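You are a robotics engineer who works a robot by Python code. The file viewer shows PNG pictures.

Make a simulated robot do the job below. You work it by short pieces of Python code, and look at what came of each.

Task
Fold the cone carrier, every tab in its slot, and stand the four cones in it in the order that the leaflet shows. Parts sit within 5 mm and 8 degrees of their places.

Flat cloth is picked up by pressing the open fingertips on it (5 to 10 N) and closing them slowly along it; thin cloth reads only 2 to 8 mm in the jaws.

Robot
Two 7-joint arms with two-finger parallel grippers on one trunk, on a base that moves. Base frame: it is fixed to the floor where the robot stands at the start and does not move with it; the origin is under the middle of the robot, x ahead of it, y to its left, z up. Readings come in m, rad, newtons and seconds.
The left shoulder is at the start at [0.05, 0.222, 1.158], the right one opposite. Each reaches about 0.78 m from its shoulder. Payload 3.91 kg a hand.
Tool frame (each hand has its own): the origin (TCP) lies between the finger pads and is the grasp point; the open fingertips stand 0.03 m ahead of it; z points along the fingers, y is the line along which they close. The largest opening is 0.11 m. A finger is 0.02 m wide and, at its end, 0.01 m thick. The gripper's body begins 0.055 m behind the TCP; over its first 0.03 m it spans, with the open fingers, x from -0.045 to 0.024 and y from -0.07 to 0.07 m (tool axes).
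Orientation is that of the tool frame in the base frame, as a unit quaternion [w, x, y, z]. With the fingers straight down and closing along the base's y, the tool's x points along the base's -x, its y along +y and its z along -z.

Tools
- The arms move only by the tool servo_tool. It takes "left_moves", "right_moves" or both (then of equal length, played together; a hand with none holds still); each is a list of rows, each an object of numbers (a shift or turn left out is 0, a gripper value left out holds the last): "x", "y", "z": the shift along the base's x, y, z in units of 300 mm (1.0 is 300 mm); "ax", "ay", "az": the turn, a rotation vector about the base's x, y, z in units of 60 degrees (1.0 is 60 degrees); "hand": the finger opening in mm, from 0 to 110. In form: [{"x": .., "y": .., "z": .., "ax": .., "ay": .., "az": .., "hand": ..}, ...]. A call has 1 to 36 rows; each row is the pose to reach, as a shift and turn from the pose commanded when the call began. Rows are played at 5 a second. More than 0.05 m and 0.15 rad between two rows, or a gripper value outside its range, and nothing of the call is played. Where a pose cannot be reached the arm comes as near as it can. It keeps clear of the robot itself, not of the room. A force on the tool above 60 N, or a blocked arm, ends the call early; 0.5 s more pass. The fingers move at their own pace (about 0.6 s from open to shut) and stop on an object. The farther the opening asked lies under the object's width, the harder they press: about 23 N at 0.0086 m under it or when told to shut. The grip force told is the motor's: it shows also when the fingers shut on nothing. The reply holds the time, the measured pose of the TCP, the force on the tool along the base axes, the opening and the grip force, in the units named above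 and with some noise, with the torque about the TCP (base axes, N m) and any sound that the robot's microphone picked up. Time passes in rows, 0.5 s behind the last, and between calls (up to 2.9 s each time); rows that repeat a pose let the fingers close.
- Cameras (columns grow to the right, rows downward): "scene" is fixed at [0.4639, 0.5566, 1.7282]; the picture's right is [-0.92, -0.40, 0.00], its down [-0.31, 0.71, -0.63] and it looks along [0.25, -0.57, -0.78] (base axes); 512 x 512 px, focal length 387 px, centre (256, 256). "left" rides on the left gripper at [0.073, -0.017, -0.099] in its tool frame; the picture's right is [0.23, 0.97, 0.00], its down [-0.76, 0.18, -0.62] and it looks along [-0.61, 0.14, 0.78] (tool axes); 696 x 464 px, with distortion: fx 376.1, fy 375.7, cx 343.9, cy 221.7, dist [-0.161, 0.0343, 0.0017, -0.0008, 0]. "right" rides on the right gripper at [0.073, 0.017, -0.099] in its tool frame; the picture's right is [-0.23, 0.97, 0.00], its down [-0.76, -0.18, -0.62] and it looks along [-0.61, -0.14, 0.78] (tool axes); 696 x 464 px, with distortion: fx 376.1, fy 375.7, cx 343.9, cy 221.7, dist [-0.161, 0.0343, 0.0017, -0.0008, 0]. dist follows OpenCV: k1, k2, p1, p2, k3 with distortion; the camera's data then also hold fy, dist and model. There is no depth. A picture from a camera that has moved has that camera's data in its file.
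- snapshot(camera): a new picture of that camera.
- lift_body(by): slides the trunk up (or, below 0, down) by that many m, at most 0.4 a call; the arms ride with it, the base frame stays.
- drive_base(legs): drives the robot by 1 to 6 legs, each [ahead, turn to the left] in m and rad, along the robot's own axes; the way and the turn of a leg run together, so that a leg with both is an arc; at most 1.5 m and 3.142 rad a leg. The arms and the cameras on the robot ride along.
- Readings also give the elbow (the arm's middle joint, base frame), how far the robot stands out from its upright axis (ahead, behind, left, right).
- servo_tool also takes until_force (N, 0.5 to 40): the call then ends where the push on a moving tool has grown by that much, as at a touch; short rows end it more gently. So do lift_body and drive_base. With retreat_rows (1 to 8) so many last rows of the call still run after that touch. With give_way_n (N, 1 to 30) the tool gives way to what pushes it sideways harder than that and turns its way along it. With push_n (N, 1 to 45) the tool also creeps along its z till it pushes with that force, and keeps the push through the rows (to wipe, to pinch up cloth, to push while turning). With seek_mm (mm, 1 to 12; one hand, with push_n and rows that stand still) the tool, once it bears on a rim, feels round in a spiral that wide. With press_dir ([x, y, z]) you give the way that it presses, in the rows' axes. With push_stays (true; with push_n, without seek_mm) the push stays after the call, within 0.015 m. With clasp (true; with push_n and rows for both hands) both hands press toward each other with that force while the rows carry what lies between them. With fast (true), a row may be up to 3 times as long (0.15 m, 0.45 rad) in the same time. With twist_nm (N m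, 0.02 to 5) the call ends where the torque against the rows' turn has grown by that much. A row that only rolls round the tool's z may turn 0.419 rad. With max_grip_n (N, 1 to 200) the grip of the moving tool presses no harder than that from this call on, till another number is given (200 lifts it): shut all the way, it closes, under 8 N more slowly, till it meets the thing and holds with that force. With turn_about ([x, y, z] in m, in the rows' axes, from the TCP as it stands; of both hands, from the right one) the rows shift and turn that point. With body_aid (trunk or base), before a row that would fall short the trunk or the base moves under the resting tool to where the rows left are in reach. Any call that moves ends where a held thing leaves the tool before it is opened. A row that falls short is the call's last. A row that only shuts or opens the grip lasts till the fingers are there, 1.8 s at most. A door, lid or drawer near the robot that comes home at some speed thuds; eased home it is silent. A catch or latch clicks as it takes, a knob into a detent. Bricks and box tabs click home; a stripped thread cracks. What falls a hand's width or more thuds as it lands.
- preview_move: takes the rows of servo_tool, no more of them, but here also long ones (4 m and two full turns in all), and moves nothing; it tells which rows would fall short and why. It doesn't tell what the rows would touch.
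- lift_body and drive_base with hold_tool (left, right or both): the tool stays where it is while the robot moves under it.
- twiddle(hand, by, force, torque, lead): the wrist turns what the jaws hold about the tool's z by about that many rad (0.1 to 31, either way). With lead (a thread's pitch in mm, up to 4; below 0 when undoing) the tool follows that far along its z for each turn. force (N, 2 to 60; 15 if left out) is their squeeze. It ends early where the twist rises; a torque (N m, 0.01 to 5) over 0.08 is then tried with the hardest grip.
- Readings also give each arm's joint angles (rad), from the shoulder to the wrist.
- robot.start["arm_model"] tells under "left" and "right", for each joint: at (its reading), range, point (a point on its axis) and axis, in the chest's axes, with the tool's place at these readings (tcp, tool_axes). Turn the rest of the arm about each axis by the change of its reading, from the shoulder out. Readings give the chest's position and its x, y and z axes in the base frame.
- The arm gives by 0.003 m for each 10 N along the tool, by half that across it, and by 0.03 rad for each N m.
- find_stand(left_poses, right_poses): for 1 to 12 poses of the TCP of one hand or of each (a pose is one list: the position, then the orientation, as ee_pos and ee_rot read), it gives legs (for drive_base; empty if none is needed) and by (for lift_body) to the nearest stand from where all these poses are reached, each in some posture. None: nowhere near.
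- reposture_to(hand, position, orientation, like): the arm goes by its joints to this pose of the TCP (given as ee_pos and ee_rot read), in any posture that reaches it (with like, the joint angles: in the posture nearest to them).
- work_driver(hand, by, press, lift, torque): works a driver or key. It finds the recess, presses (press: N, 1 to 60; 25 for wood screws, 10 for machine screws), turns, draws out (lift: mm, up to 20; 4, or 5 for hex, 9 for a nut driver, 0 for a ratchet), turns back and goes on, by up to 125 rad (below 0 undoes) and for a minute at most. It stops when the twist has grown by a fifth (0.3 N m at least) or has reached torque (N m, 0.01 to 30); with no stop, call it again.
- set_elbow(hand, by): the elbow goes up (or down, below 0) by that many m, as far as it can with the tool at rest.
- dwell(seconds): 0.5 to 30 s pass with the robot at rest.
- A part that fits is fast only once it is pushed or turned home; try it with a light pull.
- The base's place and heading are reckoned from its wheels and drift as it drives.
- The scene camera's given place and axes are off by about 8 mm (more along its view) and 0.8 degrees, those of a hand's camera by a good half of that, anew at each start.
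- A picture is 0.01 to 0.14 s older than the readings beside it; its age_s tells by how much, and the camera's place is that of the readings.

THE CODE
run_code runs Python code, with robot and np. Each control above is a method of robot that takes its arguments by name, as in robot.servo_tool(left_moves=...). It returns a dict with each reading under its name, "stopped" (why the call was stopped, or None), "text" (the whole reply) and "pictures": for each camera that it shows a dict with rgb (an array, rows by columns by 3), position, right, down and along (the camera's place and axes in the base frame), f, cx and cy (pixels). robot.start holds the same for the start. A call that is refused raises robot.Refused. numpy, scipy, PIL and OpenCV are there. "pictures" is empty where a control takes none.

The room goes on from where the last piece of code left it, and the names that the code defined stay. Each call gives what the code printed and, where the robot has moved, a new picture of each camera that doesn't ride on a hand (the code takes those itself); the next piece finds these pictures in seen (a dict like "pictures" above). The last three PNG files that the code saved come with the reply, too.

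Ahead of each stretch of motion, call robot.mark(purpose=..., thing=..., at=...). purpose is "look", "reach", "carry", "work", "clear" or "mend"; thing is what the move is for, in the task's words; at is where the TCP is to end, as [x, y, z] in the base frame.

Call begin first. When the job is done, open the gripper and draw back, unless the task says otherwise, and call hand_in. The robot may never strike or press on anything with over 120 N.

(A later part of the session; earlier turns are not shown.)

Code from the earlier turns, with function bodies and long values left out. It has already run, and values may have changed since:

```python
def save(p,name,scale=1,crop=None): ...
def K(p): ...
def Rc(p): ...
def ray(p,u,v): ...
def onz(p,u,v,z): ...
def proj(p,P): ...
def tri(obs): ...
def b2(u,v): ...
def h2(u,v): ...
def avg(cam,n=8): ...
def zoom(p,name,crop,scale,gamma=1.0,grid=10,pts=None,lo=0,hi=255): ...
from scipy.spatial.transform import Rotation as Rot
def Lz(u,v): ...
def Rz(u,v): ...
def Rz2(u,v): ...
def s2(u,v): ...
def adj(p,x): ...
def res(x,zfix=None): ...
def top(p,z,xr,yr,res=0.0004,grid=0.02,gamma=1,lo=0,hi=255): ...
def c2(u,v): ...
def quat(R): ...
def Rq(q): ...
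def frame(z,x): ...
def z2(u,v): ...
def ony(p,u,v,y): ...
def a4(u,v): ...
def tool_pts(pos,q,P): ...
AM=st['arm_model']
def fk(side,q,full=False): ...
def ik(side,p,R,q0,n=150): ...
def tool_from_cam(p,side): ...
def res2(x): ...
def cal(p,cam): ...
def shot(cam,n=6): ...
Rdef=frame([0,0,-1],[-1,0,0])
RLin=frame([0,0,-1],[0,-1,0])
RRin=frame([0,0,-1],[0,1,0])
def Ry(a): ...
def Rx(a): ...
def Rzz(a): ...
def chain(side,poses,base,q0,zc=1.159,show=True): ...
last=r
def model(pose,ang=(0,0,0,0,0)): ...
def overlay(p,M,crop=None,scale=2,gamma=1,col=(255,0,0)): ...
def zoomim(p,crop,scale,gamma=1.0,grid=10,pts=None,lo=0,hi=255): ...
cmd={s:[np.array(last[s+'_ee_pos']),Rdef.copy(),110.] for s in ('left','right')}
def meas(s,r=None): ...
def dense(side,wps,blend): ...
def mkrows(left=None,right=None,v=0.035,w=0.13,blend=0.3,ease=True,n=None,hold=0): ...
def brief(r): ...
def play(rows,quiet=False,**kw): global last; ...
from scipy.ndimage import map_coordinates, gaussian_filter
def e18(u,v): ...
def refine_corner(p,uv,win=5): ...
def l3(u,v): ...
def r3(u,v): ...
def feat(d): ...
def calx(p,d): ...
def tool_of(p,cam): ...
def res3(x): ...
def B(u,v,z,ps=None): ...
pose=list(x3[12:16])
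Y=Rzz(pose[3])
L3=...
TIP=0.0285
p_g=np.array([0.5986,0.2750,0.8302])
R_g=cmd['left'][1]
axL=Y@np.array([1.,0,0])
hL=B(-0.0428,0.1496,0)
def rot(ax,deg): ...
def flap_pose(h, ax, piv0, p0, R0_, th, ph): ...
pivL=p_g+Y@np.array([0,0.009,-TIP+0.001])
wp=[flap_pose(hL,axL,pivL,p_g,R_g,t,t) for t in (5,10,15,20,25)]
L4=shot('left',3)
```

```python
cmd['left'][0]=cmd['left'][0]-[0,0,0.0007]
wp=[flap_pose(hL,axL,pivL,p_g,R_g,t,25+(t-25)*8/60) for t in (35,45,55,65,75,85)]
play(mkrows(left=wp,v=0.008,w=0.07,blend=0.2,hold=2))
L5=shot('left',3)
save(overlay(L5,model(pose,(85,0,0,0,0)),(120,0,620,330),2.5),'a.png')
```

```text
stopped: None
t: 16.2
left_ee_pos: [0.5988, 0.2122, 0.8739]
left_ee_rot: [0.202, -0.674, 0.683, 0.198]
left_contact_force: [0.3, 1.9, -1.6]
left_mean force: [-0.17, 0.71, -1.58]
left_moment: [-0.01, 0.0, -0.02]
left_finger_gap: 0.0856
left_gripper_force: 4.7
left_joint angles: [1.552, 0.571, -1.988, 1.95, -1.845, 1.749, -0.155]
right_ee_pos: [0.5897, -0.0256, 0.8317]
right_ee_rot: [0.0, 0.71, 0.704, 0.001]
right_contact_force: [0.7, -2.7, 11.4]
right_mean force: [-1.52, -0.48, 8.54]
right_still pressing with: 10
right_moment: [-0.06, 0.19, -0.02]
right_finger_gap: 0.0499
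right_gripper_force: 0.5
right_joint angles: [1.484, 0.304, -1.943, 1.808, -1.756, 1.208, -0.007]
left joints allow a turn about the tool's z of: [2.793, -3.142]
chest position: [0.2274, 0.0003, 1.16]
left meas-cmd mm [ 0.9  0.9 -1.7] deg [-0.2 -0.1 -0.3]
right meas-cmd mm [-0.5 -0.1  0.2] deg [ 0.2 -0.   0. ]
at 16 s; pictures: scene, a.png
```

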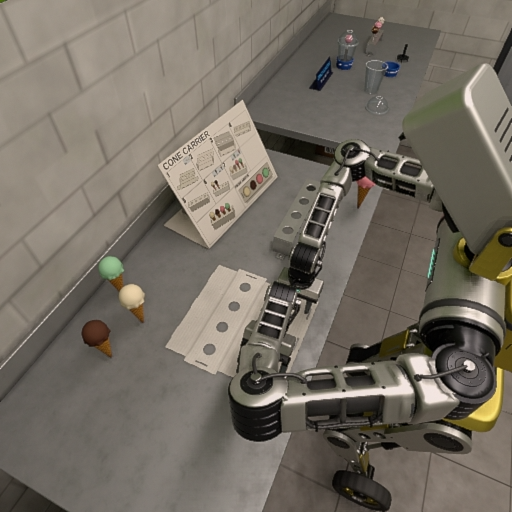

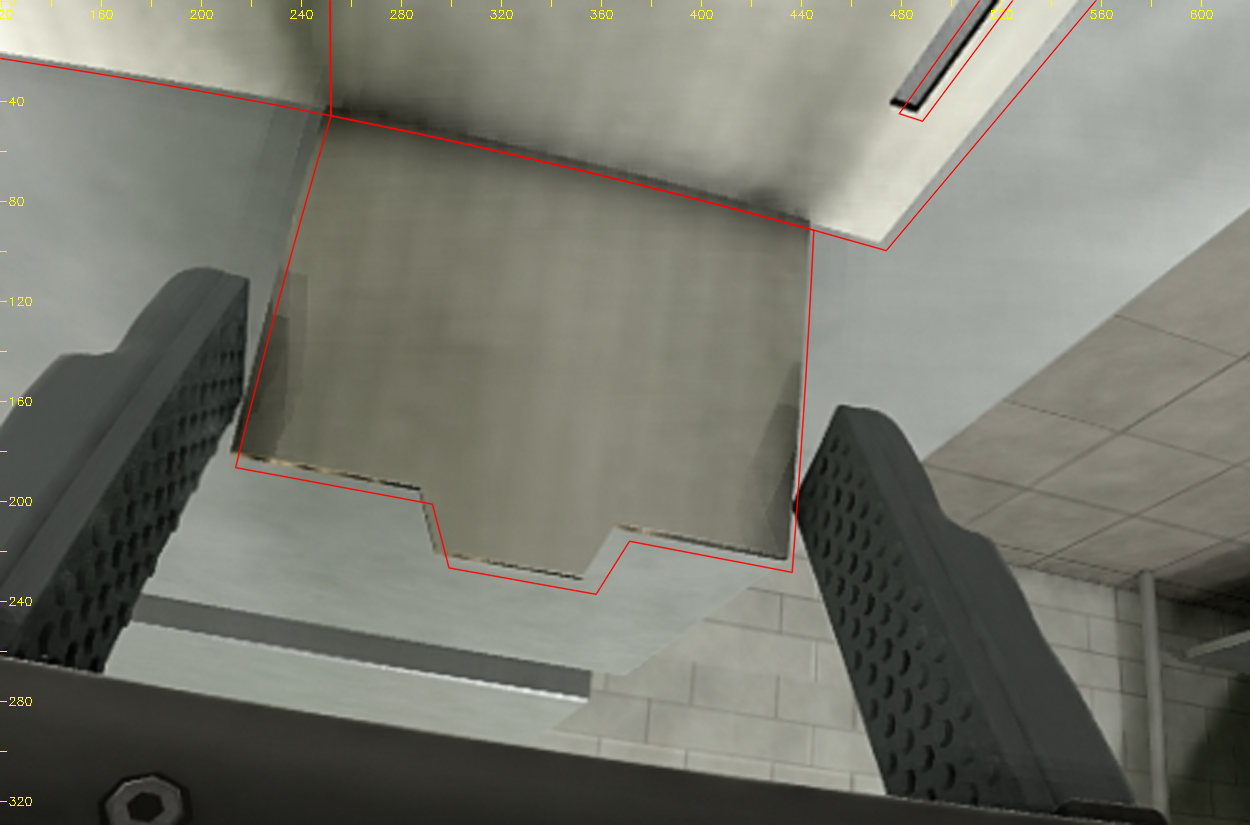

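```python
play({'left_moves':[{'hand':98}]},quiet=True)
L6=shot('left',3)
def fit_flap(p,side,ps,rng=range(30,130)):
    # edge-strength score of the flap's outline over its angle
    g=gaussian_filter(np.asarray(p['rgb'],float),(1,1,0)); gy,gx=np.gradient(g,axis=(0,1)); out=[]
    for a in rng:
        P=model(ps,(a,a,0,0,0))['eL' if side=='L' else 'eR']; s=0
        for i in (0,1,3,5,6):
            Q=np.linspace(P[i],P[i+1],20)[2:-2]; uv=proj(p,Q); t=uv[-1]-uv[0]; t/=np.linalg.norm(t); n=np.array([-t[1],t[0]])
            v=[map_coordinates(gx[...,c],uv.T[::-1],order=1)*n[0]+map_coordinates(gy[...,c],uv.T[::-1],order=1)*n[1] for c in range(3)]
            s+=np.abs(np.mean(v))
        out.append(s)
    return list(rng)[int(np.argmax(out))],max(out)
a,_=fit_flap(L6,'L',pose); print(a,_, fit_flap(L5,'L',pose))
save(overlay(L6,model(pose,(a,0,0,0,0)),(120,0,620,330),2.5),'a.png')
```

```text
left meas-cmd mm [ 0.6  0.8 -1.3] deg [-0.2 -0.1 -0.2]
right meas-cmd mm [-0.5 -0.1  0.2] deg [ 0.2 -0.   0. ]
47 23.61458685802375 (89, np.float64(50.015702385759354))
at 17 s; pictures: scene, a.png
```

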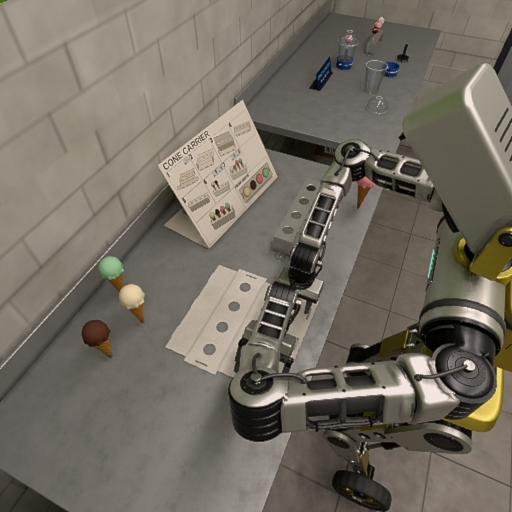

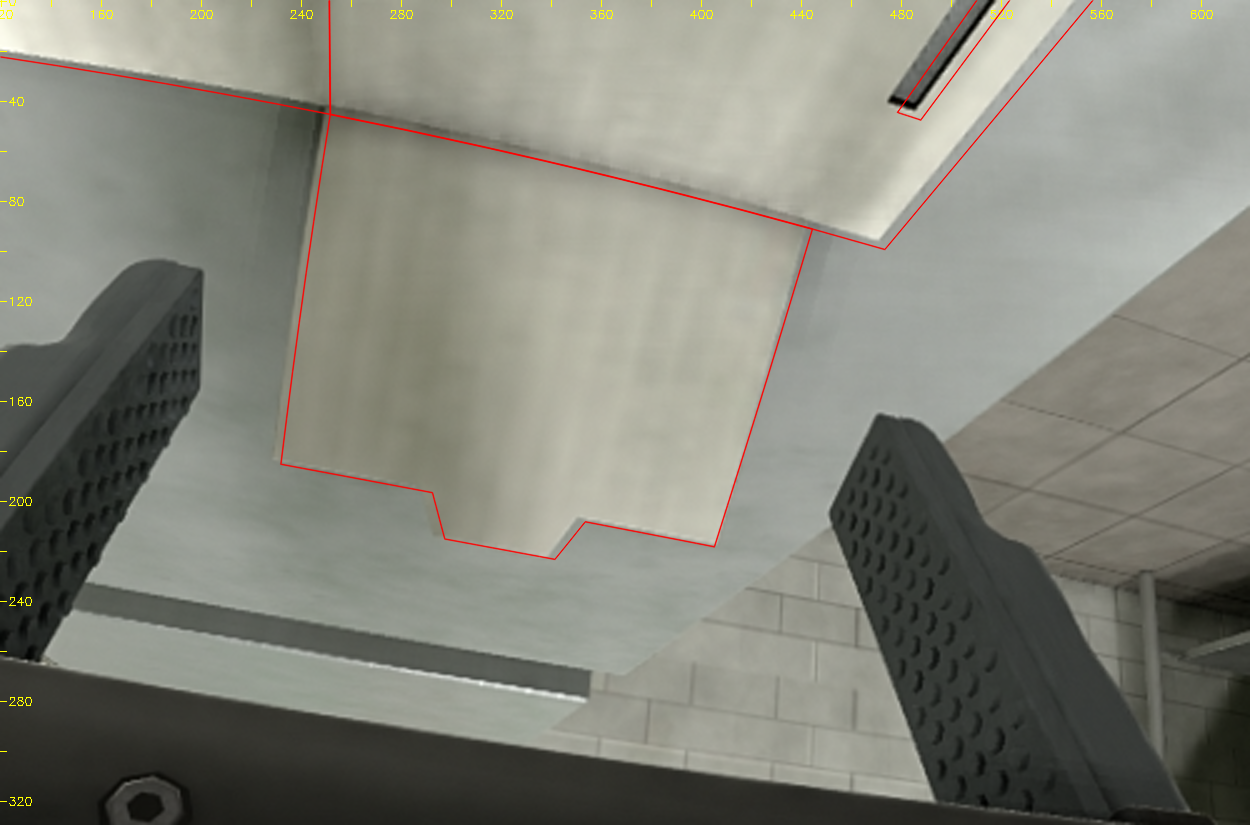

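```python
def corner_pose(h,ax,out,R0_,th,tilt,depth=0.013,r=0.0633):
    c=h+rot(ax,th)@(np.array(out)*r); R=rot(ax,tilt)@R0_
    return c-R[:,2]*(TIP-depth), R
outL=Y@np.array([0,1.,0]); hL=B(-0.0428,0.1496,-0.0005); hL[0]+=0.0005
cmd['left'][0]=cmd['left'][0]+[0.0005,0.0008,-0.001]
RL=Y@RLin
robot.mark(purpose='reach',thing='left end flap of the cone carrier',at=list(map(float,corner_pose(hL,axL,outL,RL,47,-10)[0])))
play(mkrows(left=[corner_pose(hL,axL,outL,RL,47,-10)],v=0.02,w=0.13),quiet=True)
play({'left_moves':[{'hand':0}]},max_grip_n=5)
L7=shot('left',3); print(fit_flap(L7,'L',pose))
save(overlay(L7,model(pose,(47,0,0,0,0)),(120,0,620,330),2.5),'a.png')
```

```text
left meas-cmd mm [-1.5 -0.1  1.5] deg [ 0.1 -0.4 -0. ]
right meas-cmd mm [-0.6  0.   0.2] deg [ 0.2 -0.   0. ]
stopped: None
t: 20.8
left_ee_pos: [0.5977, 0.2719, 0.8652]
left_ee_rot: [-0.058, -0.702, 0.707, -0.065]
left_contact_force: [0.4, 0.8, -0.6]
left_mean force: [0.05, 0.07, 0.0]
left_moment: [-0.04, 0.03, 0.0]
left_finger_gap: 0.0856
left_gripper_force: 3.8
left_joint angles: [1.471, 1.215, -1.834, 2.011, -1.635, 1.133, -0.796]
right_ee_pos: [0.5896, -0.0255, 0.8317]
right_ee_rot: [0.0, 0.71, 0.705, 0.001]
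right_contact_force: [0.1, -0.7, 10.7]
right_mean force: [0.28, -1.03, 10.58]
right_still pressing with: 10
right_moment: [0.01, 0.14, 0.03]
right_finger_gap: 0.0499
right_gripper_force: 0.5
right_joint angles: [1.484, 0.304, -1.943, 1.808, -1.756, 1.208, -0.009]
left joints allow a turn about the tool's z of: [2.094, -3.665]
chest position: [0.2275, 0.0002, 1.1599]
left meas-cmd mm [-1.5 -3.   0.9] deg [ 0.  -0.6  0.3]
right meas-cmd mm [-0.6  0.   0.2] deg [ 0.2 -0.   0.1]
(50, np.float64(148.85154019962053))
at 21 s; pictures: scene, a.png
```

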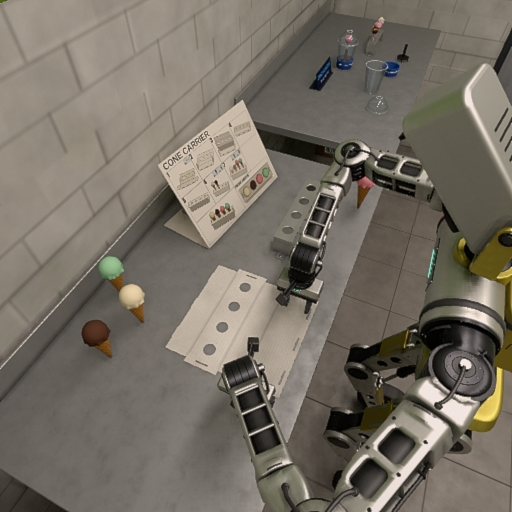

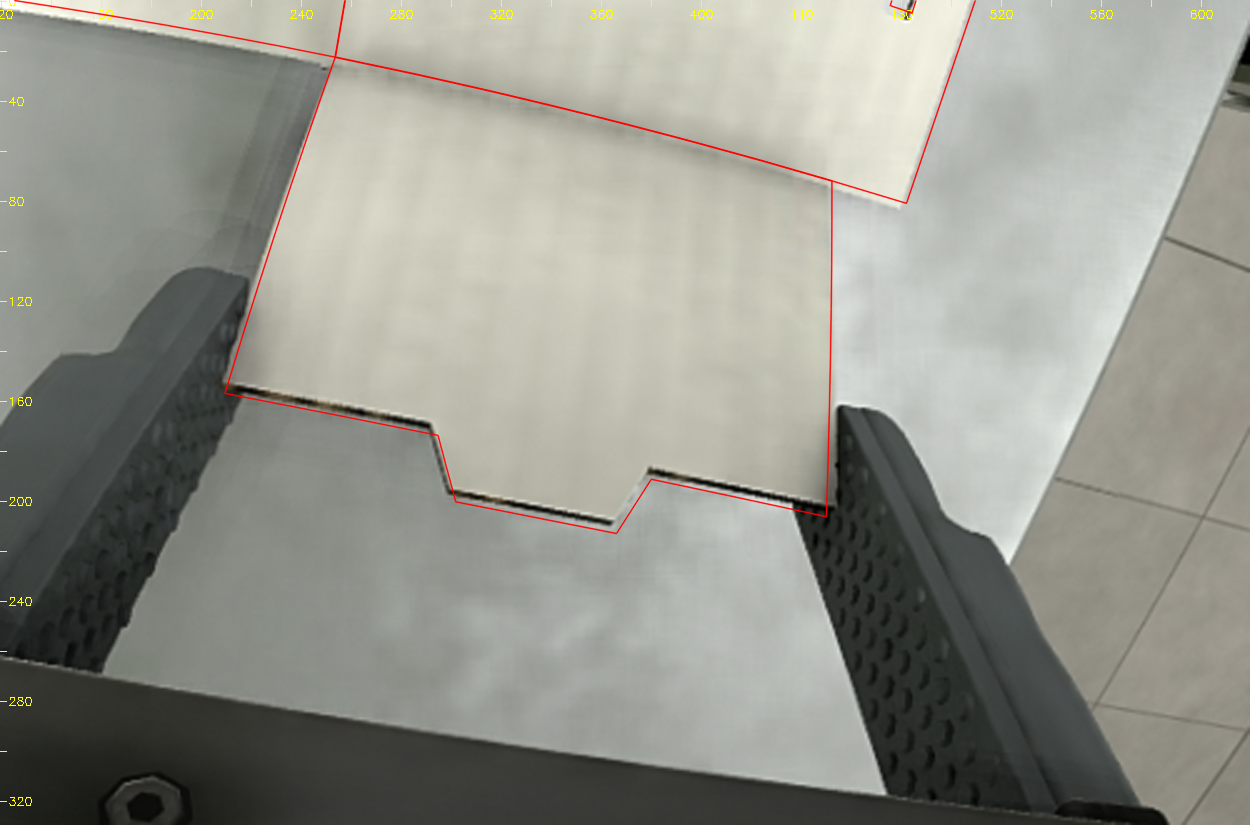

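```python
robot.mark(purpose='work',thing='left end flap of the cone carrier (overfold)',at=list(map(float,corner_pose(hL,axL,outL,RL,130,-10)[0])))
c0=corner_pose(hL,axL,outL,RL,48,-10)[0]; dlt=cmd['left'][0]-c0
wp=[(corner_pose(hL,axL,outL,RL,t,-10)[0]+dlt,corner_pose(hL,axL,outL,RL,t,-10)[1]) for t in np.linspace(48,130,9)[1:]]
play(mkrows(left=wp,v=0.014,blend=0.2,hold=2))
L8=shot('left',3); a8=fit_flap(L8,'L',pose,range(90,170)); print(a8)
save(overlay(L8,model(pose,(a8[0],0,0,0,0)),(120,0,620,330),2.5),'a.png')
```

```text
stopped: None
t: 23.3
left_ee_pos: [0.5977, 0.1904, 0.8669]
left_ee_rot: [-0.06, -0.702, 0.707, -0.06]
left_contact_force: [0.5, 3.1, -1.4]
left_mean force: [0.72, 2.99, -1.21]
left_moment: [0.08, 0.13, 0.01]
left_finger_gap: 0.0855
left_gripper_force: 4.2
left_joint angles: [1.482, 0.986, -1.841, 2.053, -1.695, 1.14, -0.51]
right_ee_pos: [0.5895, -0.0255, 0.8317]
right_ee_rot: [0.001, 0.709, 0.705, 0.001]
right_contact_force: [-2.5, -0.7, 12.4]
right_mean force: [-0.52, -0.49, 9.94]
right_still pressing with: 10
right_moment: [-0.02, 0.14, 0.04]
right_finger_gap: 0.0498
right_gripper_force: 0.1
right_joint angles: [1.485, 0.305, -1.941, 1.81, -1.754, 1.208, -0.01]
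left joints allow a turn about the tool's z of: [2.443, -3.491]
chest position: [0.2274, 0.0006, 1.1595]
left meas-cmd mm [-0.6 -1.5  1.2] deg [ 0.3 -0.   0.2]
right meas-cmd mm [-0.7  0.   0.2] deg [ 0.1 -0.1  0.2]
(133, np.float64(85.08483203268831))
at 23 s; pictures: scene, a.png
```

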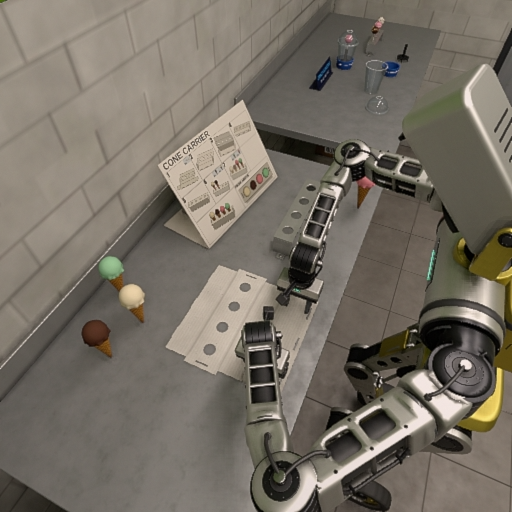

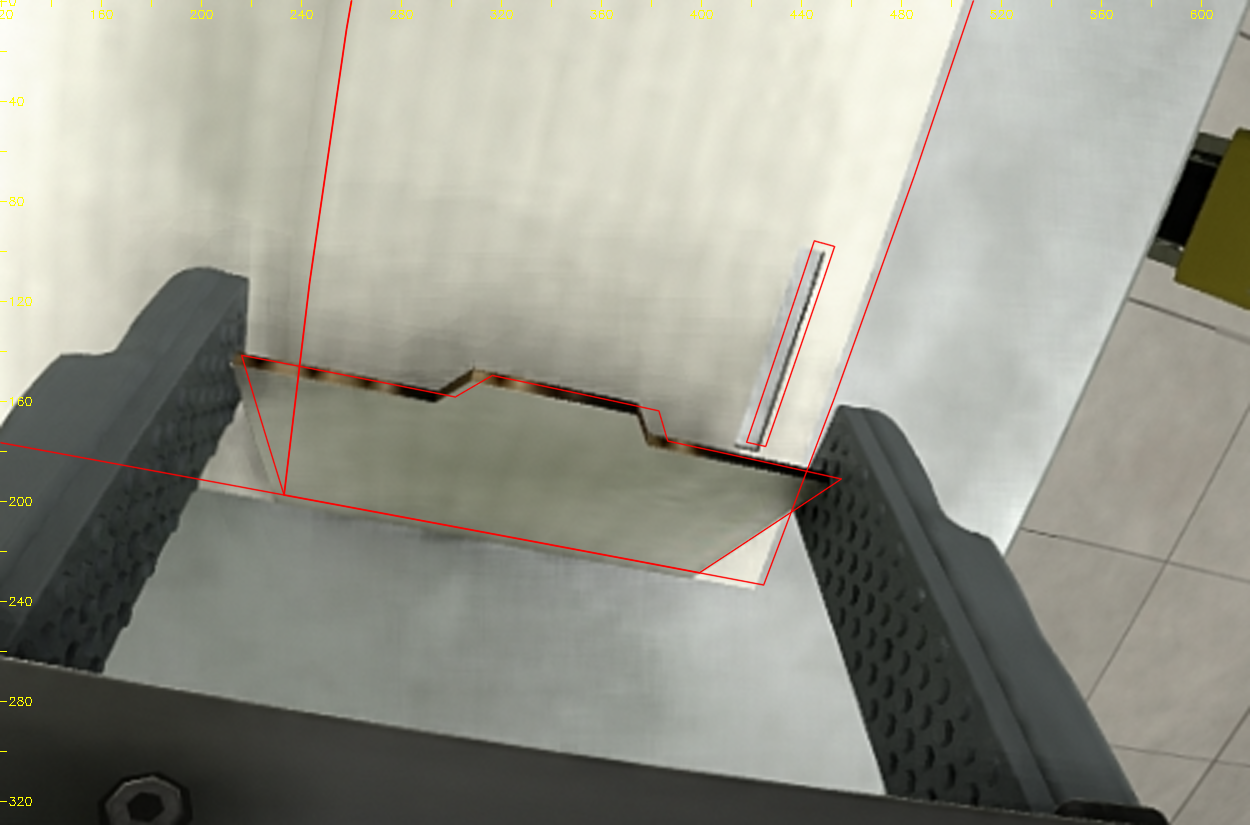

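```python
play({'left_moves':[{'hand':98}]},quiet=True)
L9=shot('left',3); a9=fit_flap(L9,'L',pose,range(50,130)); print(a9)
save(overlay(L9,model(pose,(a9[0],0,0,0,0)),(120,50,620,380),2.5),'a.png')
```

```text
left meas-cmd mm [-0.9 -1.2  1.5] deg [-0.1 -0.1  0.1]
right meas-cmd mm [-0.7  0.   0.2] deg [0.1 0.1 0.2]
(91, np.float64(43.49808846455735))
at 24 s; pictures: scene, a.png
```

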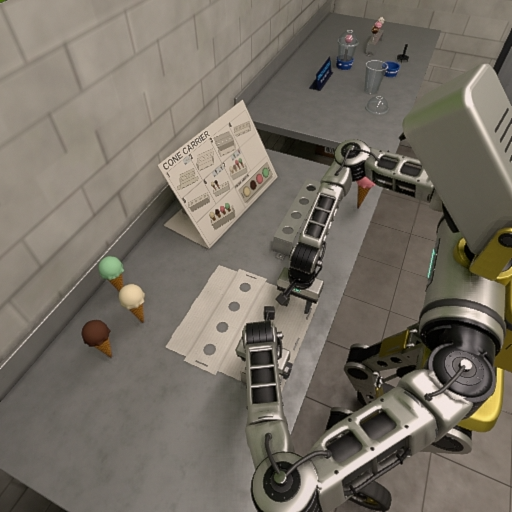

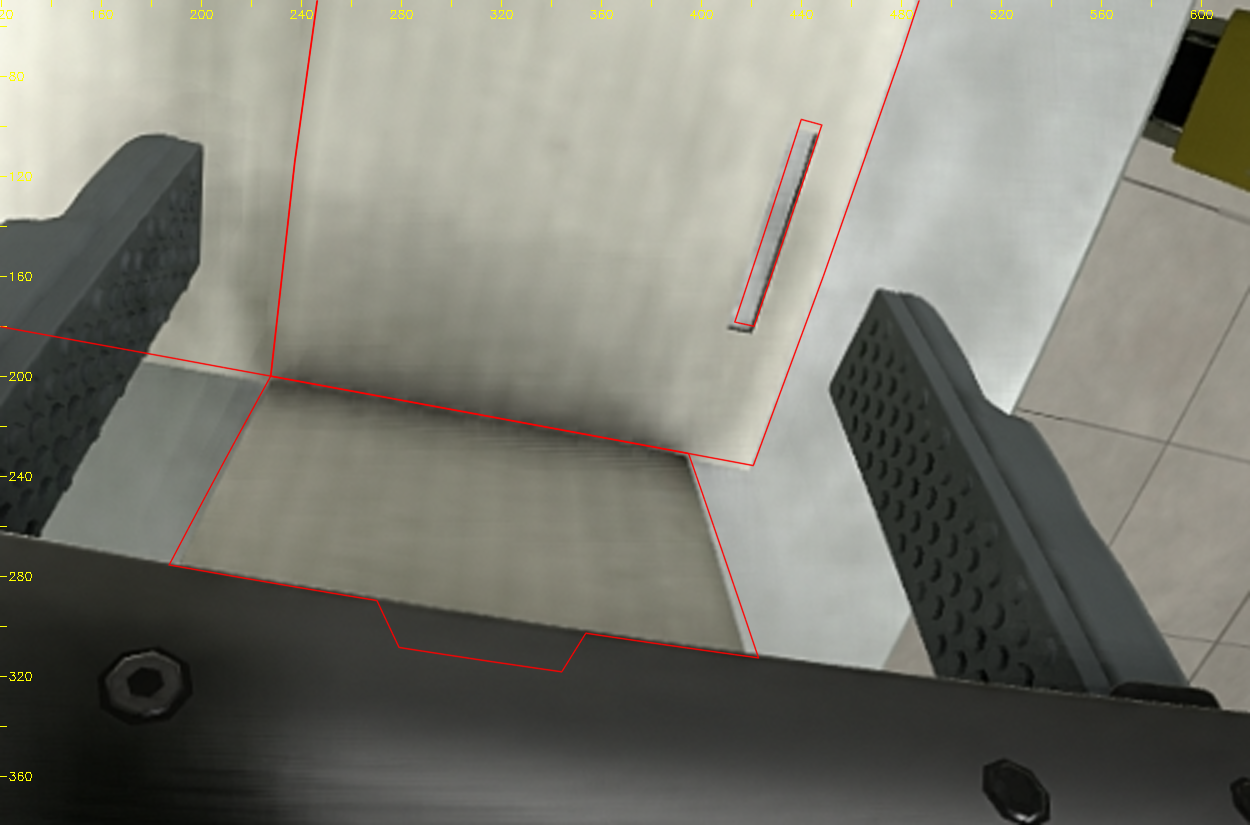

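```python
def edge_pts(p,a,b,n=12,w=6,sig=0.8):
    # sub-pixel edge points near the image segment a-b
    g=gaussian_filter(np.asarray(p['rgb'],float).mean(2),sig); a=np.array(a,float);b=np.array(b,float)
    t=(b-a)/np.linalg.norm(b-a); nn=np.array([-t[1],t[0]]); s=np.arange(-w,w+.01,0.1); out=[]
    for f in np.linspace(0,1,n):
        c=a+(b-a)*f; pr=np.mean([map_coordinates(g,(c+k*t+s[:,None]*nn).T[::-1],order=3) for k in (-1,0,1)],0)
        out.append(c+nn*s[np.argmax(np.abs(np.gradient(pr)))])
    return np.array(out)
def q25(u,v): return np.array([120+u/2.5-.5,50+v/2.5-.5])
far=edge_pts(L9,q25(255,412),q25(187,548),w=4); near=edge_pts(L9,q25(695,475),q25(740,638),w=4)
print(far[[0,-1]],near[[0,-1]])
def toB(P,ps=None):
    ps=pose if ps is None else ps; return (np.array(P)-np.array(ps[:3]))@Rzz(ps[3])
def on_u(p,uv,u):
    o,r=ray(p,*uv); o=toB(o); r=r@Rzz(pose[3]); return o+r*(u-o[0])/r[0]
for du in (0.0005,0.001,0.0015):
    F=np.array([on_u(L9,q,du) for q in far]); N=np.array([on_u(L9,q,du-0.0856) for q in near])
    for X in (F,N):
        k=np.polyfit(X[:,2],X[:,1],1); print(du,'angle',90-np.degrees(np.arctan(k[0])),'v0',k[1],X[[0,-1],2])
save(zoomim(L9,(170,170,450,330),4.5,pts=np.vstack([far,near])),'a.png')
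```

```text
[[221.5894 214.3447]
 [193.6739 268.387 ]] [[396.7288 239.7129]
 [415.982  304.5669]]
0.0005 angle 89.78455693126334 v0 0.15358409740903683 [0.009  0.0533]
0.0005 angle 88.8048962495632 v0 0.14974477846157988 [0.0091 0.0566]
0.001 angle 89.78455693126334 v0 0.15503440022980466 [0.0065 0.0514]
0.001 angle 88.80489624956313 v0 0.1489234938478525 [0.0106 0.0576]
0.0015 angle 89.78455693126341 v0 0.15648470305057272 [0.0039 0.0496]
0.0015 angle 88.80489624956324 v0 0.14810220923412537 [0.012  0.0586]
at 24 s; pictures: a.png
```

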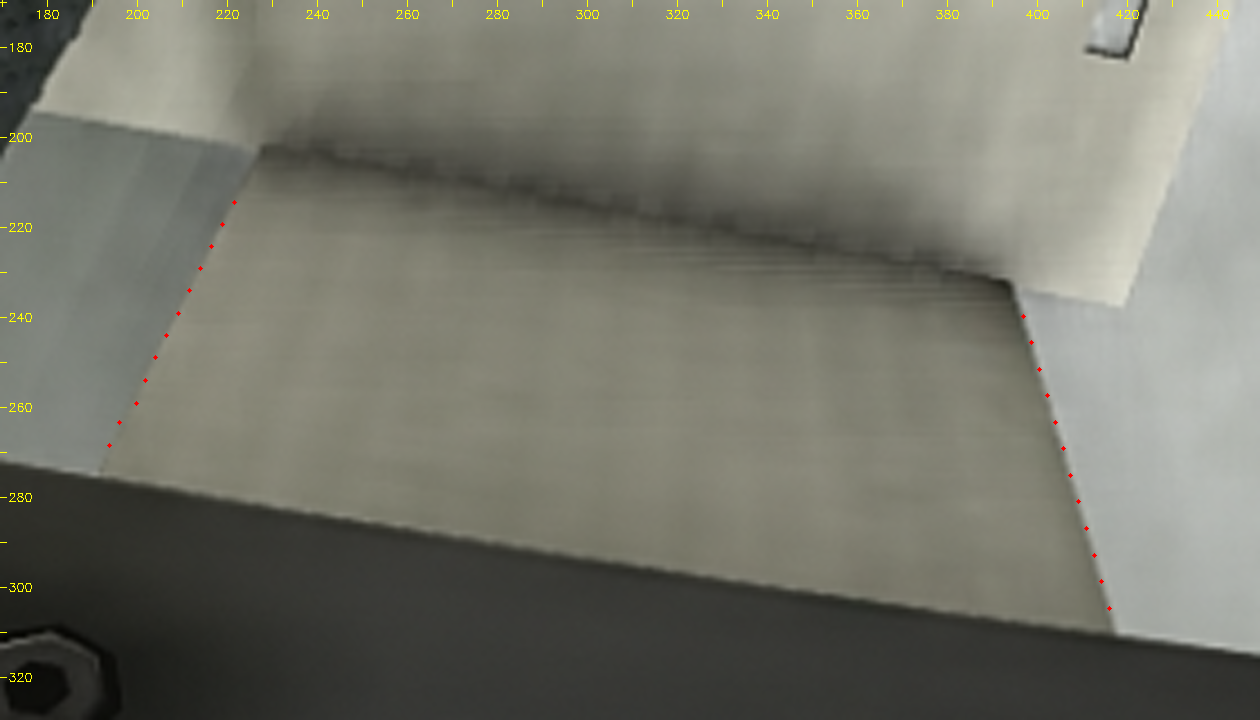

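```python
Rhold=Y@Rzz(-15)@Ry(-45)@Rdef
def tcp_for(pt,R,local): return np.array(pt)-R@np.array(local)
pHold=tcp_for(B(-0.060,0.062,0.0),Rhold,[0.01,0,TIP])
print(pHold)
RR=Y@RRin
wl=[(B(-0.045,0.085,0.085),Y@Rzz(60)@Ry(-12)@Rdef,45),(pHold+[-0.005,0,0.03],Y@Rzz(-5)@Ry(-38)@Rdef,36),(pHold+[0,0,0.003],Rhold,36)]
wr=[(cmd['right'][0]+[0,-0.01,0.015],RR,60),(B(-0.0428,-0.2156,TIP+0.015),RR,98),(B(-0.0428,-0.2156,TIP+0.002),RR,98)]
rows=mkrows(left=wl,right=wr,v=0.03); print(len(rows['left_moves']),robot.preview_move(**rows)['text'])
base=(0.2275,0.0)
chain('left',[(w[0],w[1]) for w in wl],base,last['left_joint angles'])
# held angle of the left flap, for reference
def ray2(p,uv):
    o,r=ray(p,*uv); return toB(o),r@Rzz(pose[3])
def held_angle(p,hinge,topedge,s,rr=0.0633):
    o,r=ray2(p,hinge); H=o+r*(-0.001-o[2])/r[2]; o,r=ray2(p,topedge)
    o2=o[1:]-H[1:]; r2=r[1:]/np.linalg.norm(r[1:]); b=o2@r2; t=-b-np.sqrt(b*b-(o2@o2-rr*rr)); P=o2+t*r2
    return np.degrees(np.arctan2(P[1],s*P[0])),H
def q8(u,v): return np.array([120+u/2.5-.5,v/2.5-.5])
print(held_angle(L8,q8(490,539),q8(720,456),1),held_angle(L8,q8(490,539),q8(340,383),1))
```

```text
[0.5674 0.1452 0.8304]
18 left hand would fall short: row 16, 17, 18 (row 16: joint 3, 5 at its end (1 is at the shoulder); short by 0.006 m and 0.07 rad; another posture of the arm reaches the last pose; with body_aid the robot looks for a place from which the rows are in reach)
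left [0.595 0.164 0.888] [ 1.61  0.7  -1.92  2.11 -1.85  1.44 -0.65] err 0.0001 elbow [0.52 0.4  1.16]
left [0.562 0.145 0.86 ] [ 1.77  0.51 -2.54  2.46 -2.83  1.28 -0.86] err 0.0008 elbow [0.54 0.36 1.2 ]
left [0.567 0.145 0.833] [ 1.74  0.45 -2.54  2.38 -2.83  1.24 -0.96] err 0.0375 elbow [0.55 0.34 1.19]
(np.float64(133.83667420464158), array([-0.0418,  0.1519, -0.001 ])) (np.float64(133.18661475452137), array([-0.0418,  0.1519, -0.001 ]))
at 24 s; pictures: scene
```

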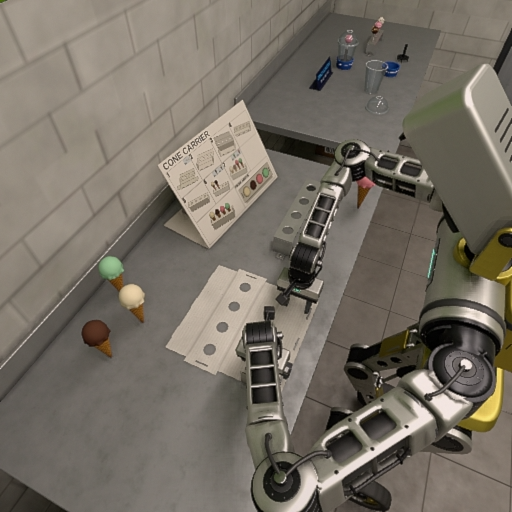

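```python
from scipy.spatial import cKDTree
def boxpts(x,y,z,d=0.008):
    g=[np.linspace(a,b,max(2,int(np.ceil((b-a)/d))+1)) for a,b in (x,y,z)]
    P=np.array(np.meshgrid(*g,indexing='ij')).reshape(3,-1).T
    return P[np.any([(np.isclose(P[:,i],r[0])|np.isclose(P[:,i],r[1])) for i,r in enumerate((x,y,z))],0)]
def handpts(side,gap,fingers=True):
    g=gap/2000; s=-1 if side=='left' else 1
    P=[boxpts((-0.045,0.024),(-0.07,0.07),(-0.085,-0.055)),boxpts((-0.045,0.04),(-0.045,0.045),(-0.135,-0.085)),boxpts((0.055,0.105),(s*0.017-0.025,s*0.017+0.025),(-0.135,-0.085)),boxpts((-0.048,0.048),(-0.048,0.048),(-0.24,-0.135))]
    if fingers:
        for k in (-1,1):
            P+=[boxpts((-0.01,0.01),tuple(sorted((k*g,k*(g+0.010)))),(0.0,TIP),0.004),boxpts((-0.01,0.01),tuple(sorted((k*g,k*(g+0.017)))),(-0.055,0.0),0.005)]
    return np.vstack(P)
def panelpts(M,keys,d=0.005):
    out=[]
    for k in keys:
        P=M[k]; quads=[P] if len(P)==4 else [P[[0,1,6,7]],P[[2,3,4,5]]]
        for Q in quads:
            n1=int(np.linalg.norm(Q[1]-Q[0])/d)+2;n2=int(np.linalg.norm(Q[3]-Q[0])/d)+2
            a,b=[w.ravel()[:,None] for w in np.meshgrid(np.linspace(0,1,n1),np.linspace(0,1,n2))]
            out.append((1-a)*(1-b)*Q[0]+a*(1-b)*Q[1]+a*b*Q[2]+(1-a)*b*Q[3])
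    return np.vstack(out)
def margin(side,q):
    lo,hi=np.array(AM[side]['range']).T; return np.minimum(q-lo,hi-q)
def follow(side,poses,base,q0,zc=1.159,steps=8):
    q=np.array(q0); p0,R0_=fk(side,q); worst=0
    for p,R in poses:
        p1=np.array(p)-np.array([base[0],base[1],zc]); rv=Rot.from_matrix(R@R0_.T).as_rotvec()
        for t in np.linspace(0,1,steps+1)[1:]:
            q,e=ik(side,p0+(p1-p0)*t,Rot.from_rotvec(rv*t).as_matrix()@R0_,q,30); worst=max(worst,e)
        p0,R0_=p1,R
    return q,worst
tf=cKDTree(panelpts(model(pose,(90,90,90,0,0)),['eL'])); tw={a:cKDTree(panelpts(model(pose,(90,90,90,a,0)),['deck','front'])) for a in (20,30,40,50)}
HP=handpts('left',36)
for yaw in (-15,-30,-45,-60):
  for pit in (30,38,45):
    for roll in (0,45,90):
        R=Y@Rzz(yaw)@Ry(-pit)@Rdef@Rzz(-roll)
        P=HP@R.T; low=P[np.argmin(P[:,2])]; p=B(-0.065,0.05,0)-R@np.array([0,0,TIP]); p[2]=pose[2]-low[2]; W=P+p
        q,e=follow('left',[(p,R)],base,last['left_joint angles'])
        if e<0.002: print(yaw,pit,roll,'margin %.2f'%margin('left',q).min(),np.argmin(margin('left',q))+1,'flap %.3f'%tf.query(W)[0].min(),'wrap',[round(t.query(W)[0].min(),3) for t in tw.values()],'vmin %.3f'%toB(W)[:,1].min())
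```

```text
-15 30 0 margin 0.12 5 flap 0.024 wrap [np.float64(0.035), np.float64(0.025), np.float64(0.002), np.float64(0.001)] vmin -0.017
-15 30 45 margin 0.13 4 flap 0.020 wrap [np.float64(0.019), np.float64(0.006), np.float64(0.001), np.float64(0.001)] vmin -0.026
-15 30 90 margin 0.13 4 flap 0.050 wrap [np.float64(0.014), np.float64(0.003), np.float64(0.0), np.float64(0.001)] vmin -0.046
-30 30 0 margin 0.13 5 flap 0.008 wrap [np.float64(0.019), np.float64(0.01), np.float64(0.001), np.float64(0.001)] vmin -0.009
-30 30 45 margin 0.14 4 flap 0.010 wrap [np.float64(0.025), np.float64(0.011), np.float64(0.0), np.float64(0.001)] vmin -0.001
-30 30 90 margin 0.14 4 flap 0.032 wrap [np.float64(0.006), np.float64(0.001), np.float64(0.001), np.float64(0.0)] vmin -0.031
-30 38 0 margin 0.03 5 flap 0.007 wrap [np.float64(0.03), np.float64(0.021), np.float64(0.008), np.float64(0.001)] vmin -0.003
-30 38 45 margin 0.03 5 flap 0.005 wrap [np.float64(0.036), np.float64(0.021), np.float64(0.002), np.float64(0.001)] vmin 0.005
-30 38 90 margin 0.03 5 flap 0.032 wrap [np.float64(0.016), np.float64(0.004), np.float64(0.002), np.float64(0.001)] vmin -0.023
-30 45 45 margin 0.03 5 flap 0.006 wrap [np.float64(0.047), np.float64(0.03), np.float64(0.013), np.float64(0.0)] vmin 0.010
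-30 45 90 margin 0.03 5 flap 0.032 wrap [np.float64(0.026), np.float64(0.013), np.float64(0.002), np.float64(0.001)] vmin -0.016
-45 30 0 margin 0.21 4 flap 0.007 wrap [np.float64(0.005), np.float64(0.001), np.float64(0.001), np.float64(0.001)] vmin 0.002
-45 30 45 margin 0.19 4 flap 0.003 wrap [np.float64(0.033), np.float64(0.008), np.float64(0.001), np.float64(0.001)] vmin 0.013
-45 30 90 margin 0.19 4 flap 0.012 wrap [np.float64(0.002), np.float64(0.0), np.float64(0.0), np.float64(0.0)] vmin -0.010
-45 38 0 margin 0.03 5 flap 0.002 wrap [np.float64(0.014), np.float64(0.006), np.float64(0.001), np.float64(0.001)] vmin 0.012
-45 38 45 margin 0.07 5 flap 0.001 wrap [np.float64(0.042), np.float64(0.024), np.float64(0.002), np.float64(0.001)] vmin 0.021
-45 38 90 margin 0.13 5 flap 0.011 wrap [np.float64(0.008), np.float64(0.001), np.float64(0.001), np.float64(0.001)] vmin 0.002
-45 45 0 margin 0.04 5 flap 0.002 wrap [np.float64(0.022), np.float64(0.014), np.float64(0.004), np.float64(0.001)] vmin 0.020
-45 45 45 margin 0.03 5 flap 0.002 wrap [np.float64(0.05), np.float64(0.033), np.float64(0.013), np.float64(0.0)] vmin 0.025
-45 45 90 margin 0.03 5 flap 0.011 wrap [np.float64(0.016), np.float64(0.004), np.float64(0.001), np.float64(0.001)] vmin 0.012
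-60 30 0 margin 0.27 3 flap 0.007 wrap [np.float64(0.001), np.float64(0.001), np.float64(0.0), np.float64(0.001)] vmin 0.017
-60 30 45 margin 0.26 4 flap 0.001 wrap [np.float64(0.014), np.float64(0.001), np.float64(0.0), np.float64(0.001)] vmin 0.016
-60 30 90 margin 0.26 4 flap 0.001 wrap [np.float64(0.001), np.float64(0.001), np.float64(0.001), np.float64(0.0)] vmin 0.015
-60 38 0 margin 0.19 3 flap 0.000 wrap [np.float64(0.001), np.float64(0.001), np.float64(0.001), np.float64(0.001)] vmin 0.029
-60 38 45 margin 0.25 4 flap 0.002 wrap [np.float64(0.024), np.float64(0.008), np.float64(0.0), np.float64(0.001)] vmin 0.025
-60 38 90 margin 0.25 4 flap 0.001 wrap [np.float64(0.002), np.float64(0.001), np.float64(0.001), np.float64(0.001)] vmin 0.026
-60 45 0 margin 0.05 5 flap 0.001 wrap [np.float64(0.006), np.float64(0.001), np.float64(0.001), np.float64(0.001)] vmin 0.030
-60 45 45 margin 0.27 4 flap 0.001 wrap [np.float64(0.029), np.float64(0.024), np.float64(0.0), np.float64(0.001)] vmin 0.027
-60 45 90 margin 0.27 4 flap 0.003 wrap [np.float64(0.008), np.float64(0.001), np.float64(0.0), np.float64(0.001)] vmin 0.028
at 24 s; pictures: none, as the robot has not moved
```

```python
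Rhold=Y@Rzz(-10)@Ry(-28)@Rdef
pHold=tcp_for(B(-0.066,0.062,0.0),Rhold,[0.01,0,TIP])
wl=[(B(-0.048,0.085,0.075),Y@Rzz(60)@Ry(-8)@Rdef,45),(pHold+[0,0,0.025],Y@Rzz(0)@Ry(-24)@Rdef,36),(pHold+[0,0,0.003],Rhold,36)]
wr=[(cmd['right'][0]+[0,-0.012,0.016],RR,60),(B(-0.0425,-0.2150,TIP+0.014),RR,98),(B(-0.0425,-0.2150,TIP+0.002),RR,98)]
cmd['right'][0]=cmd['right'][0]-[0,0,0.003]
rows=mkrows(left=wl,right=wr,v=0.03); pv=robot.preview_move(**rows)['text']; print(len(rows['left_moves']),pv)
# clearance of the left hand's path to the standing flap and to the right hand
XL=dense('left',wl,0.3); XR=dense('right',wr,0.3); dm=[];dh=[]
for a,b in zip(XL[::10],XR[::10]):
    W=handpts('left',a[6])@(Rot.from_rotvec(a[3:6]).as_matrix()@cmd['left'][1]).T+a[:3]; V=handpts('right',b[6])@(Rot.from_rotvec(b[3:6]).as_matrix()@cmd['right'][1]).T+b[:3]
    dm.append(tf.query(W)[0].min()); dh.append(cKDTree(V).query(W)[0].min())
print(np.round(dm,3),np.round(dh,3))
```

```text
17 every row is in reach
[0.028 0.028 0.029 0.029 0.031 0.033 0.035 0.037 0.038 0.039 0.042 0.046 0.045 0.04  0.036 0.032 0.028 0.023 0.02 ] [0.024 0.013 0.003 0.002 0.002 0.003 0.01  0.03  0.043 0.055 0.075 0.091 0.099 0.102 0.102 0.103 0.103 0.103 0.104]
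at 24 s; pictures: scene
```

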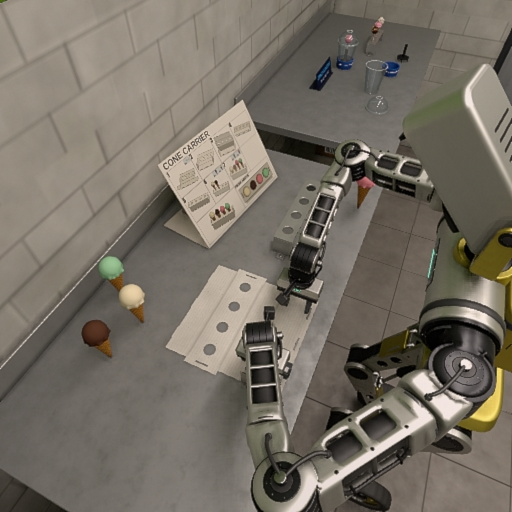

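```python
wl=[(B(-0.046,0.103,0.07),Y@Rzz(65)@Rx(-6)@Ry(-5)@Rdef,45),(pHold+[0,0.003,0.025],Y@Rzz(2)@Ry(-24)@Rdef,36),(pHold+[0,0,0.003],Rhold,36)]
wr=[(cmd['right'][0]+[0,-0.035,0.028],RR,65),(B(-0.0425,-0.2150,TIP+0.016),RR,98),(B(-0.0425,-0.2150,TIP+0.002),RR,98)]
def clear_check(wl,wr,tree):
    XL=dense('left',wl,0.3); XR=dense('right',wr,0.3); dm=[];dh=[]
    for a,b in zip(XL[::10],XR[::10]):
        W=handpts('left',a[6])@(Rot.from_rotvec(a[3:6]).as_matrix()@cmd['left'][1]).T+a[:3]; V=handpts('right',b[6])@(Rot.from_rotvec(b[3:6]).as_matrix()@cmd['right'][1]).T+b[:3]
        dm.append(tree.query(W)[0].min()); dh.append(cKDTree(V).query(W)[0].min())
    return np.array(dm),np.array(dh)
dm,dh=clear_check(wl,wr,tf); print(dm.round(3),dh.round(3))
rows=mkrows(left=wl,right=wr,v=0.03); pv=robot.preview_move(**rows)['text']; print(pv)
if dh.min()>0.015 and dm.min()>0.008 and pv.startswith('every'):
    robot.mark(purpose='reach',thing='right end flap of the cone carrier',at=list(map(float,B(-0.0425,-0.215,TIP-0.002))))
    play(rows)
    R10=shot('right',4); L10=shot('left',4)
    save(overlay(R10,model(pose,(89,0,0,0,0)),(120,0,620,330),2.5),'a.png'); save(overlay(L10,model(pose,(89,0,0,0,0)),None,1.8),'b.png')
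```

```text
[0.028 0.026 0.024 0.023 0.021 0.021 0.021 0.023 0.025 0.029 0.034 0.04  0.044 0.04  0.036 0.032 0.027 0.023 0.02 ] [0.024 0.022 0.02  0.019 0.019 0.021 0.028 0.048 0.075 0.081 0.09  0.101 0.105 0.105 0.105 0.104 0.104 0.104 0.104]
every row is in reach
stopped: None
t: 28.0
left_ee_pos: [0.5695, 0.1424, 0.836]
left_ee_rot: [0.241, 0.092, 0.966, -0.022]
left_contact_force: [0.0, 0.2, 0.1]
left_moment: [-0.02, 0.04, -0.01]
left_finger_gap: 0.0386
left_gripper_force: 0.0
left_joint angles: [1.55, 0.757, -2.213, 2.363, -2.615, 1.176, -1.391]
right_ee_pos: [0.5932, -0.1361, 0.8327]
right_ee_rot: [-0.001, 0.711, 0.703, 0.0]
right_contact_force: [0.3, -0.4, -0.1]
right_moment: [0.02, 0.0, 0.01]
right_finger_gap: 0.0975
right_gripper_force: 0.1
right_joint angles: [1.557, 0.663, -2.014, 1.995, -1.778, 1.164, -0.18]
left joints allow a turn about the tool's z of: [1.92, -5.236]
right joints allow a turn about the tool's z of: [3.316, -2.793]
chest position: [0.2281, -0.0001, 1.1512]
left meas-cmd mm [-0.1 -0.2 -0.1] deg [ 0.1 -0.  -0.2]
right meas-cmd mm [-1.2 -0.6 -1. ] deg [0.1 0.1 0. ]
at 28 s; pictures: scene, a.png, b.png
```

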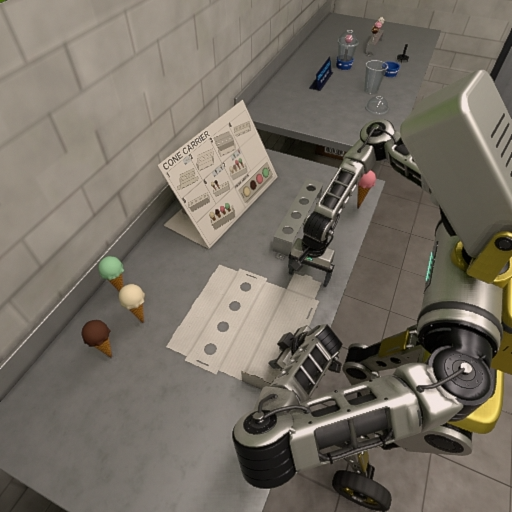

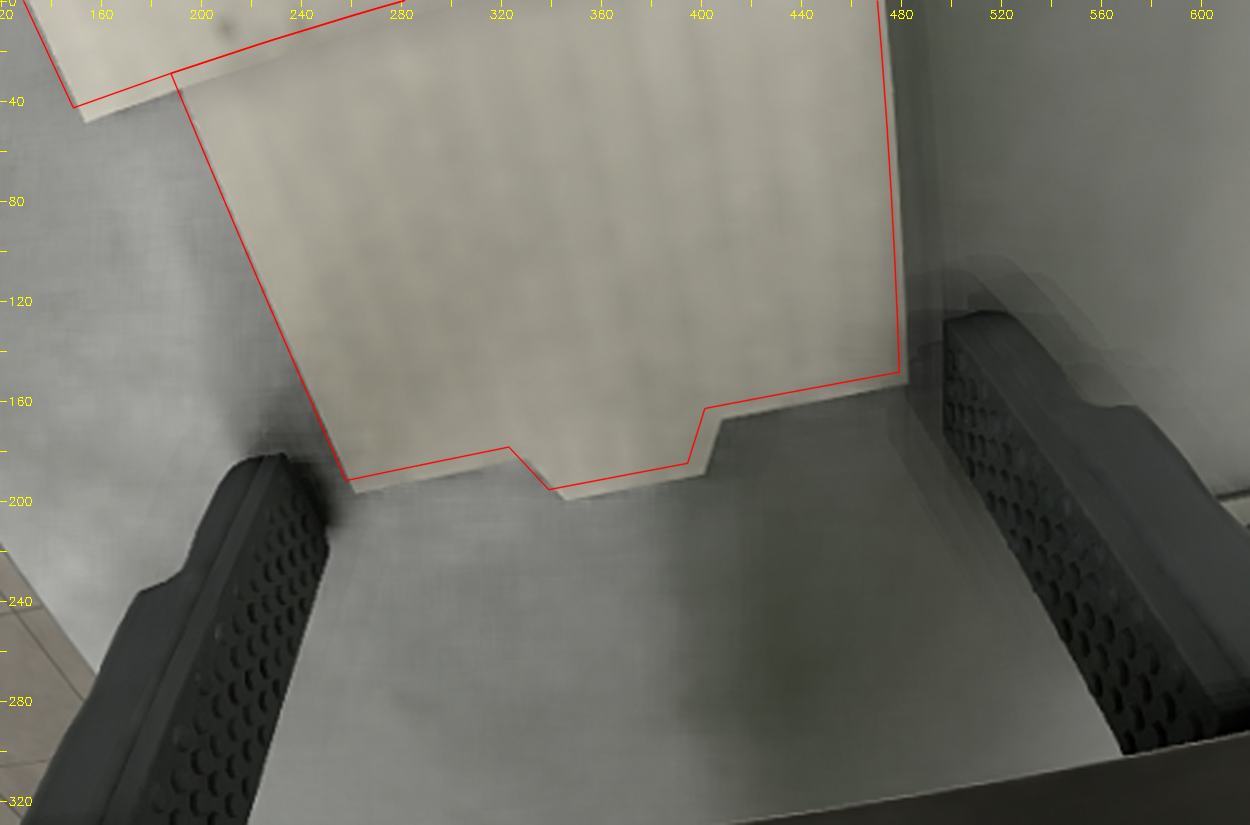

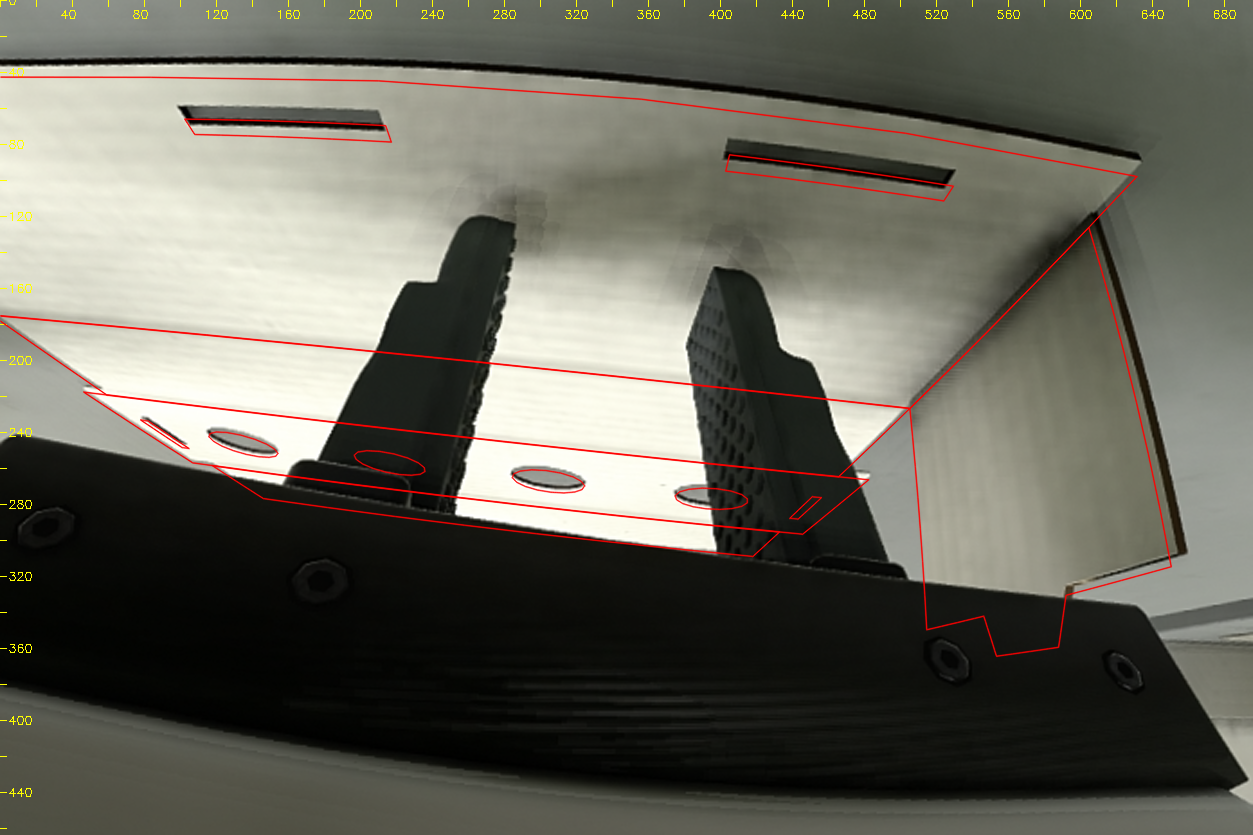

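```python
robot.mark(purpose='work',thing='floor panel of the cone carrier (hold down)',at=list(map(float,pHold)))
play({'left_moves':[{}]*4},push_n=14,push_stays=True,press_dir=[0,0,-1],quiet=True); print(last['left_ee_pos'],last['left_contact_force'])
robot.mark(purpose='reach',thing='right end flap of the cone carrier',at=list(map(float,B(-0.0415,-0.215,TIP-0.002))))
play({'right_moves':[{'x':0.0015/0.3,'z':-0.0012/0.3}]*5},push_n=3)
if last['right_contact_force'][2]>1.5:
    play({'right_moves':[{'hand':0}]},max_grip_n=5)
    R11=shot('right',4)
    save(overlay(R11,model(pose,(89,0,0,0,0)),(120,0,620,330),2.5),'a.png')
```

```text
left meas-cmd mm [0. 0. 0.] deg [0. 0. 0.]
right meas-cmd mm [-1.3  0.3 -2.2] deg [ 0.1 -0.1  0. ]
[0.5702, 0.1418, 0.8333] [-1.5, 2.4, 11.5]
stopped: None
t: 30.5
left_ee_pos: [0.5702, 0.1417, 0.8332]
left_ee_rot: [0.245, 0.093, 0.965, -0.024]
left_contact_force: [-1.6, 3.7, 16.0]
left_mean force: [-1.06, 2.63, 14.66]
left_still pressing with: 14
left_moment: [0.08, -0.06, 0.03]
left_finger_gap: 0.0393
left_gripper_force: 4.3
left_joint angles: [1.531, 0.756, -2.217, 2.354, -2.644, 1.175, -1.384]
right_ee_pos: [0.5941, -0.1375, 0.8302]
right_ee_rot: [-0.001, 0.711, 0.703, 0.0]
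right_contact_force: [0.5, -0.7, 1.5]
right_mean force: [0.78, -0.28, 3.26]
right_moment: [-0.06, 0.01, 0.03]
right_finger_gap: 0.0974
right_gripper_force: 0.0
right_joint angles: [1.552, 0.66, -2.014, 1.983, -1.778, 1.162, -0.188]
right joints allow a turn about the tool's z of: [3.316, -2.793]
chest position: [0.2279, -0.0007, 1.1511]
left meas-cmd mm [ 0.  -0.1 -0.1] deg [ 0.  -0.1 -0.1]
right meas-cmd mm [0. 0. 0.] deg [0. 0. 0.]
at 31 s; pictures: scene
```

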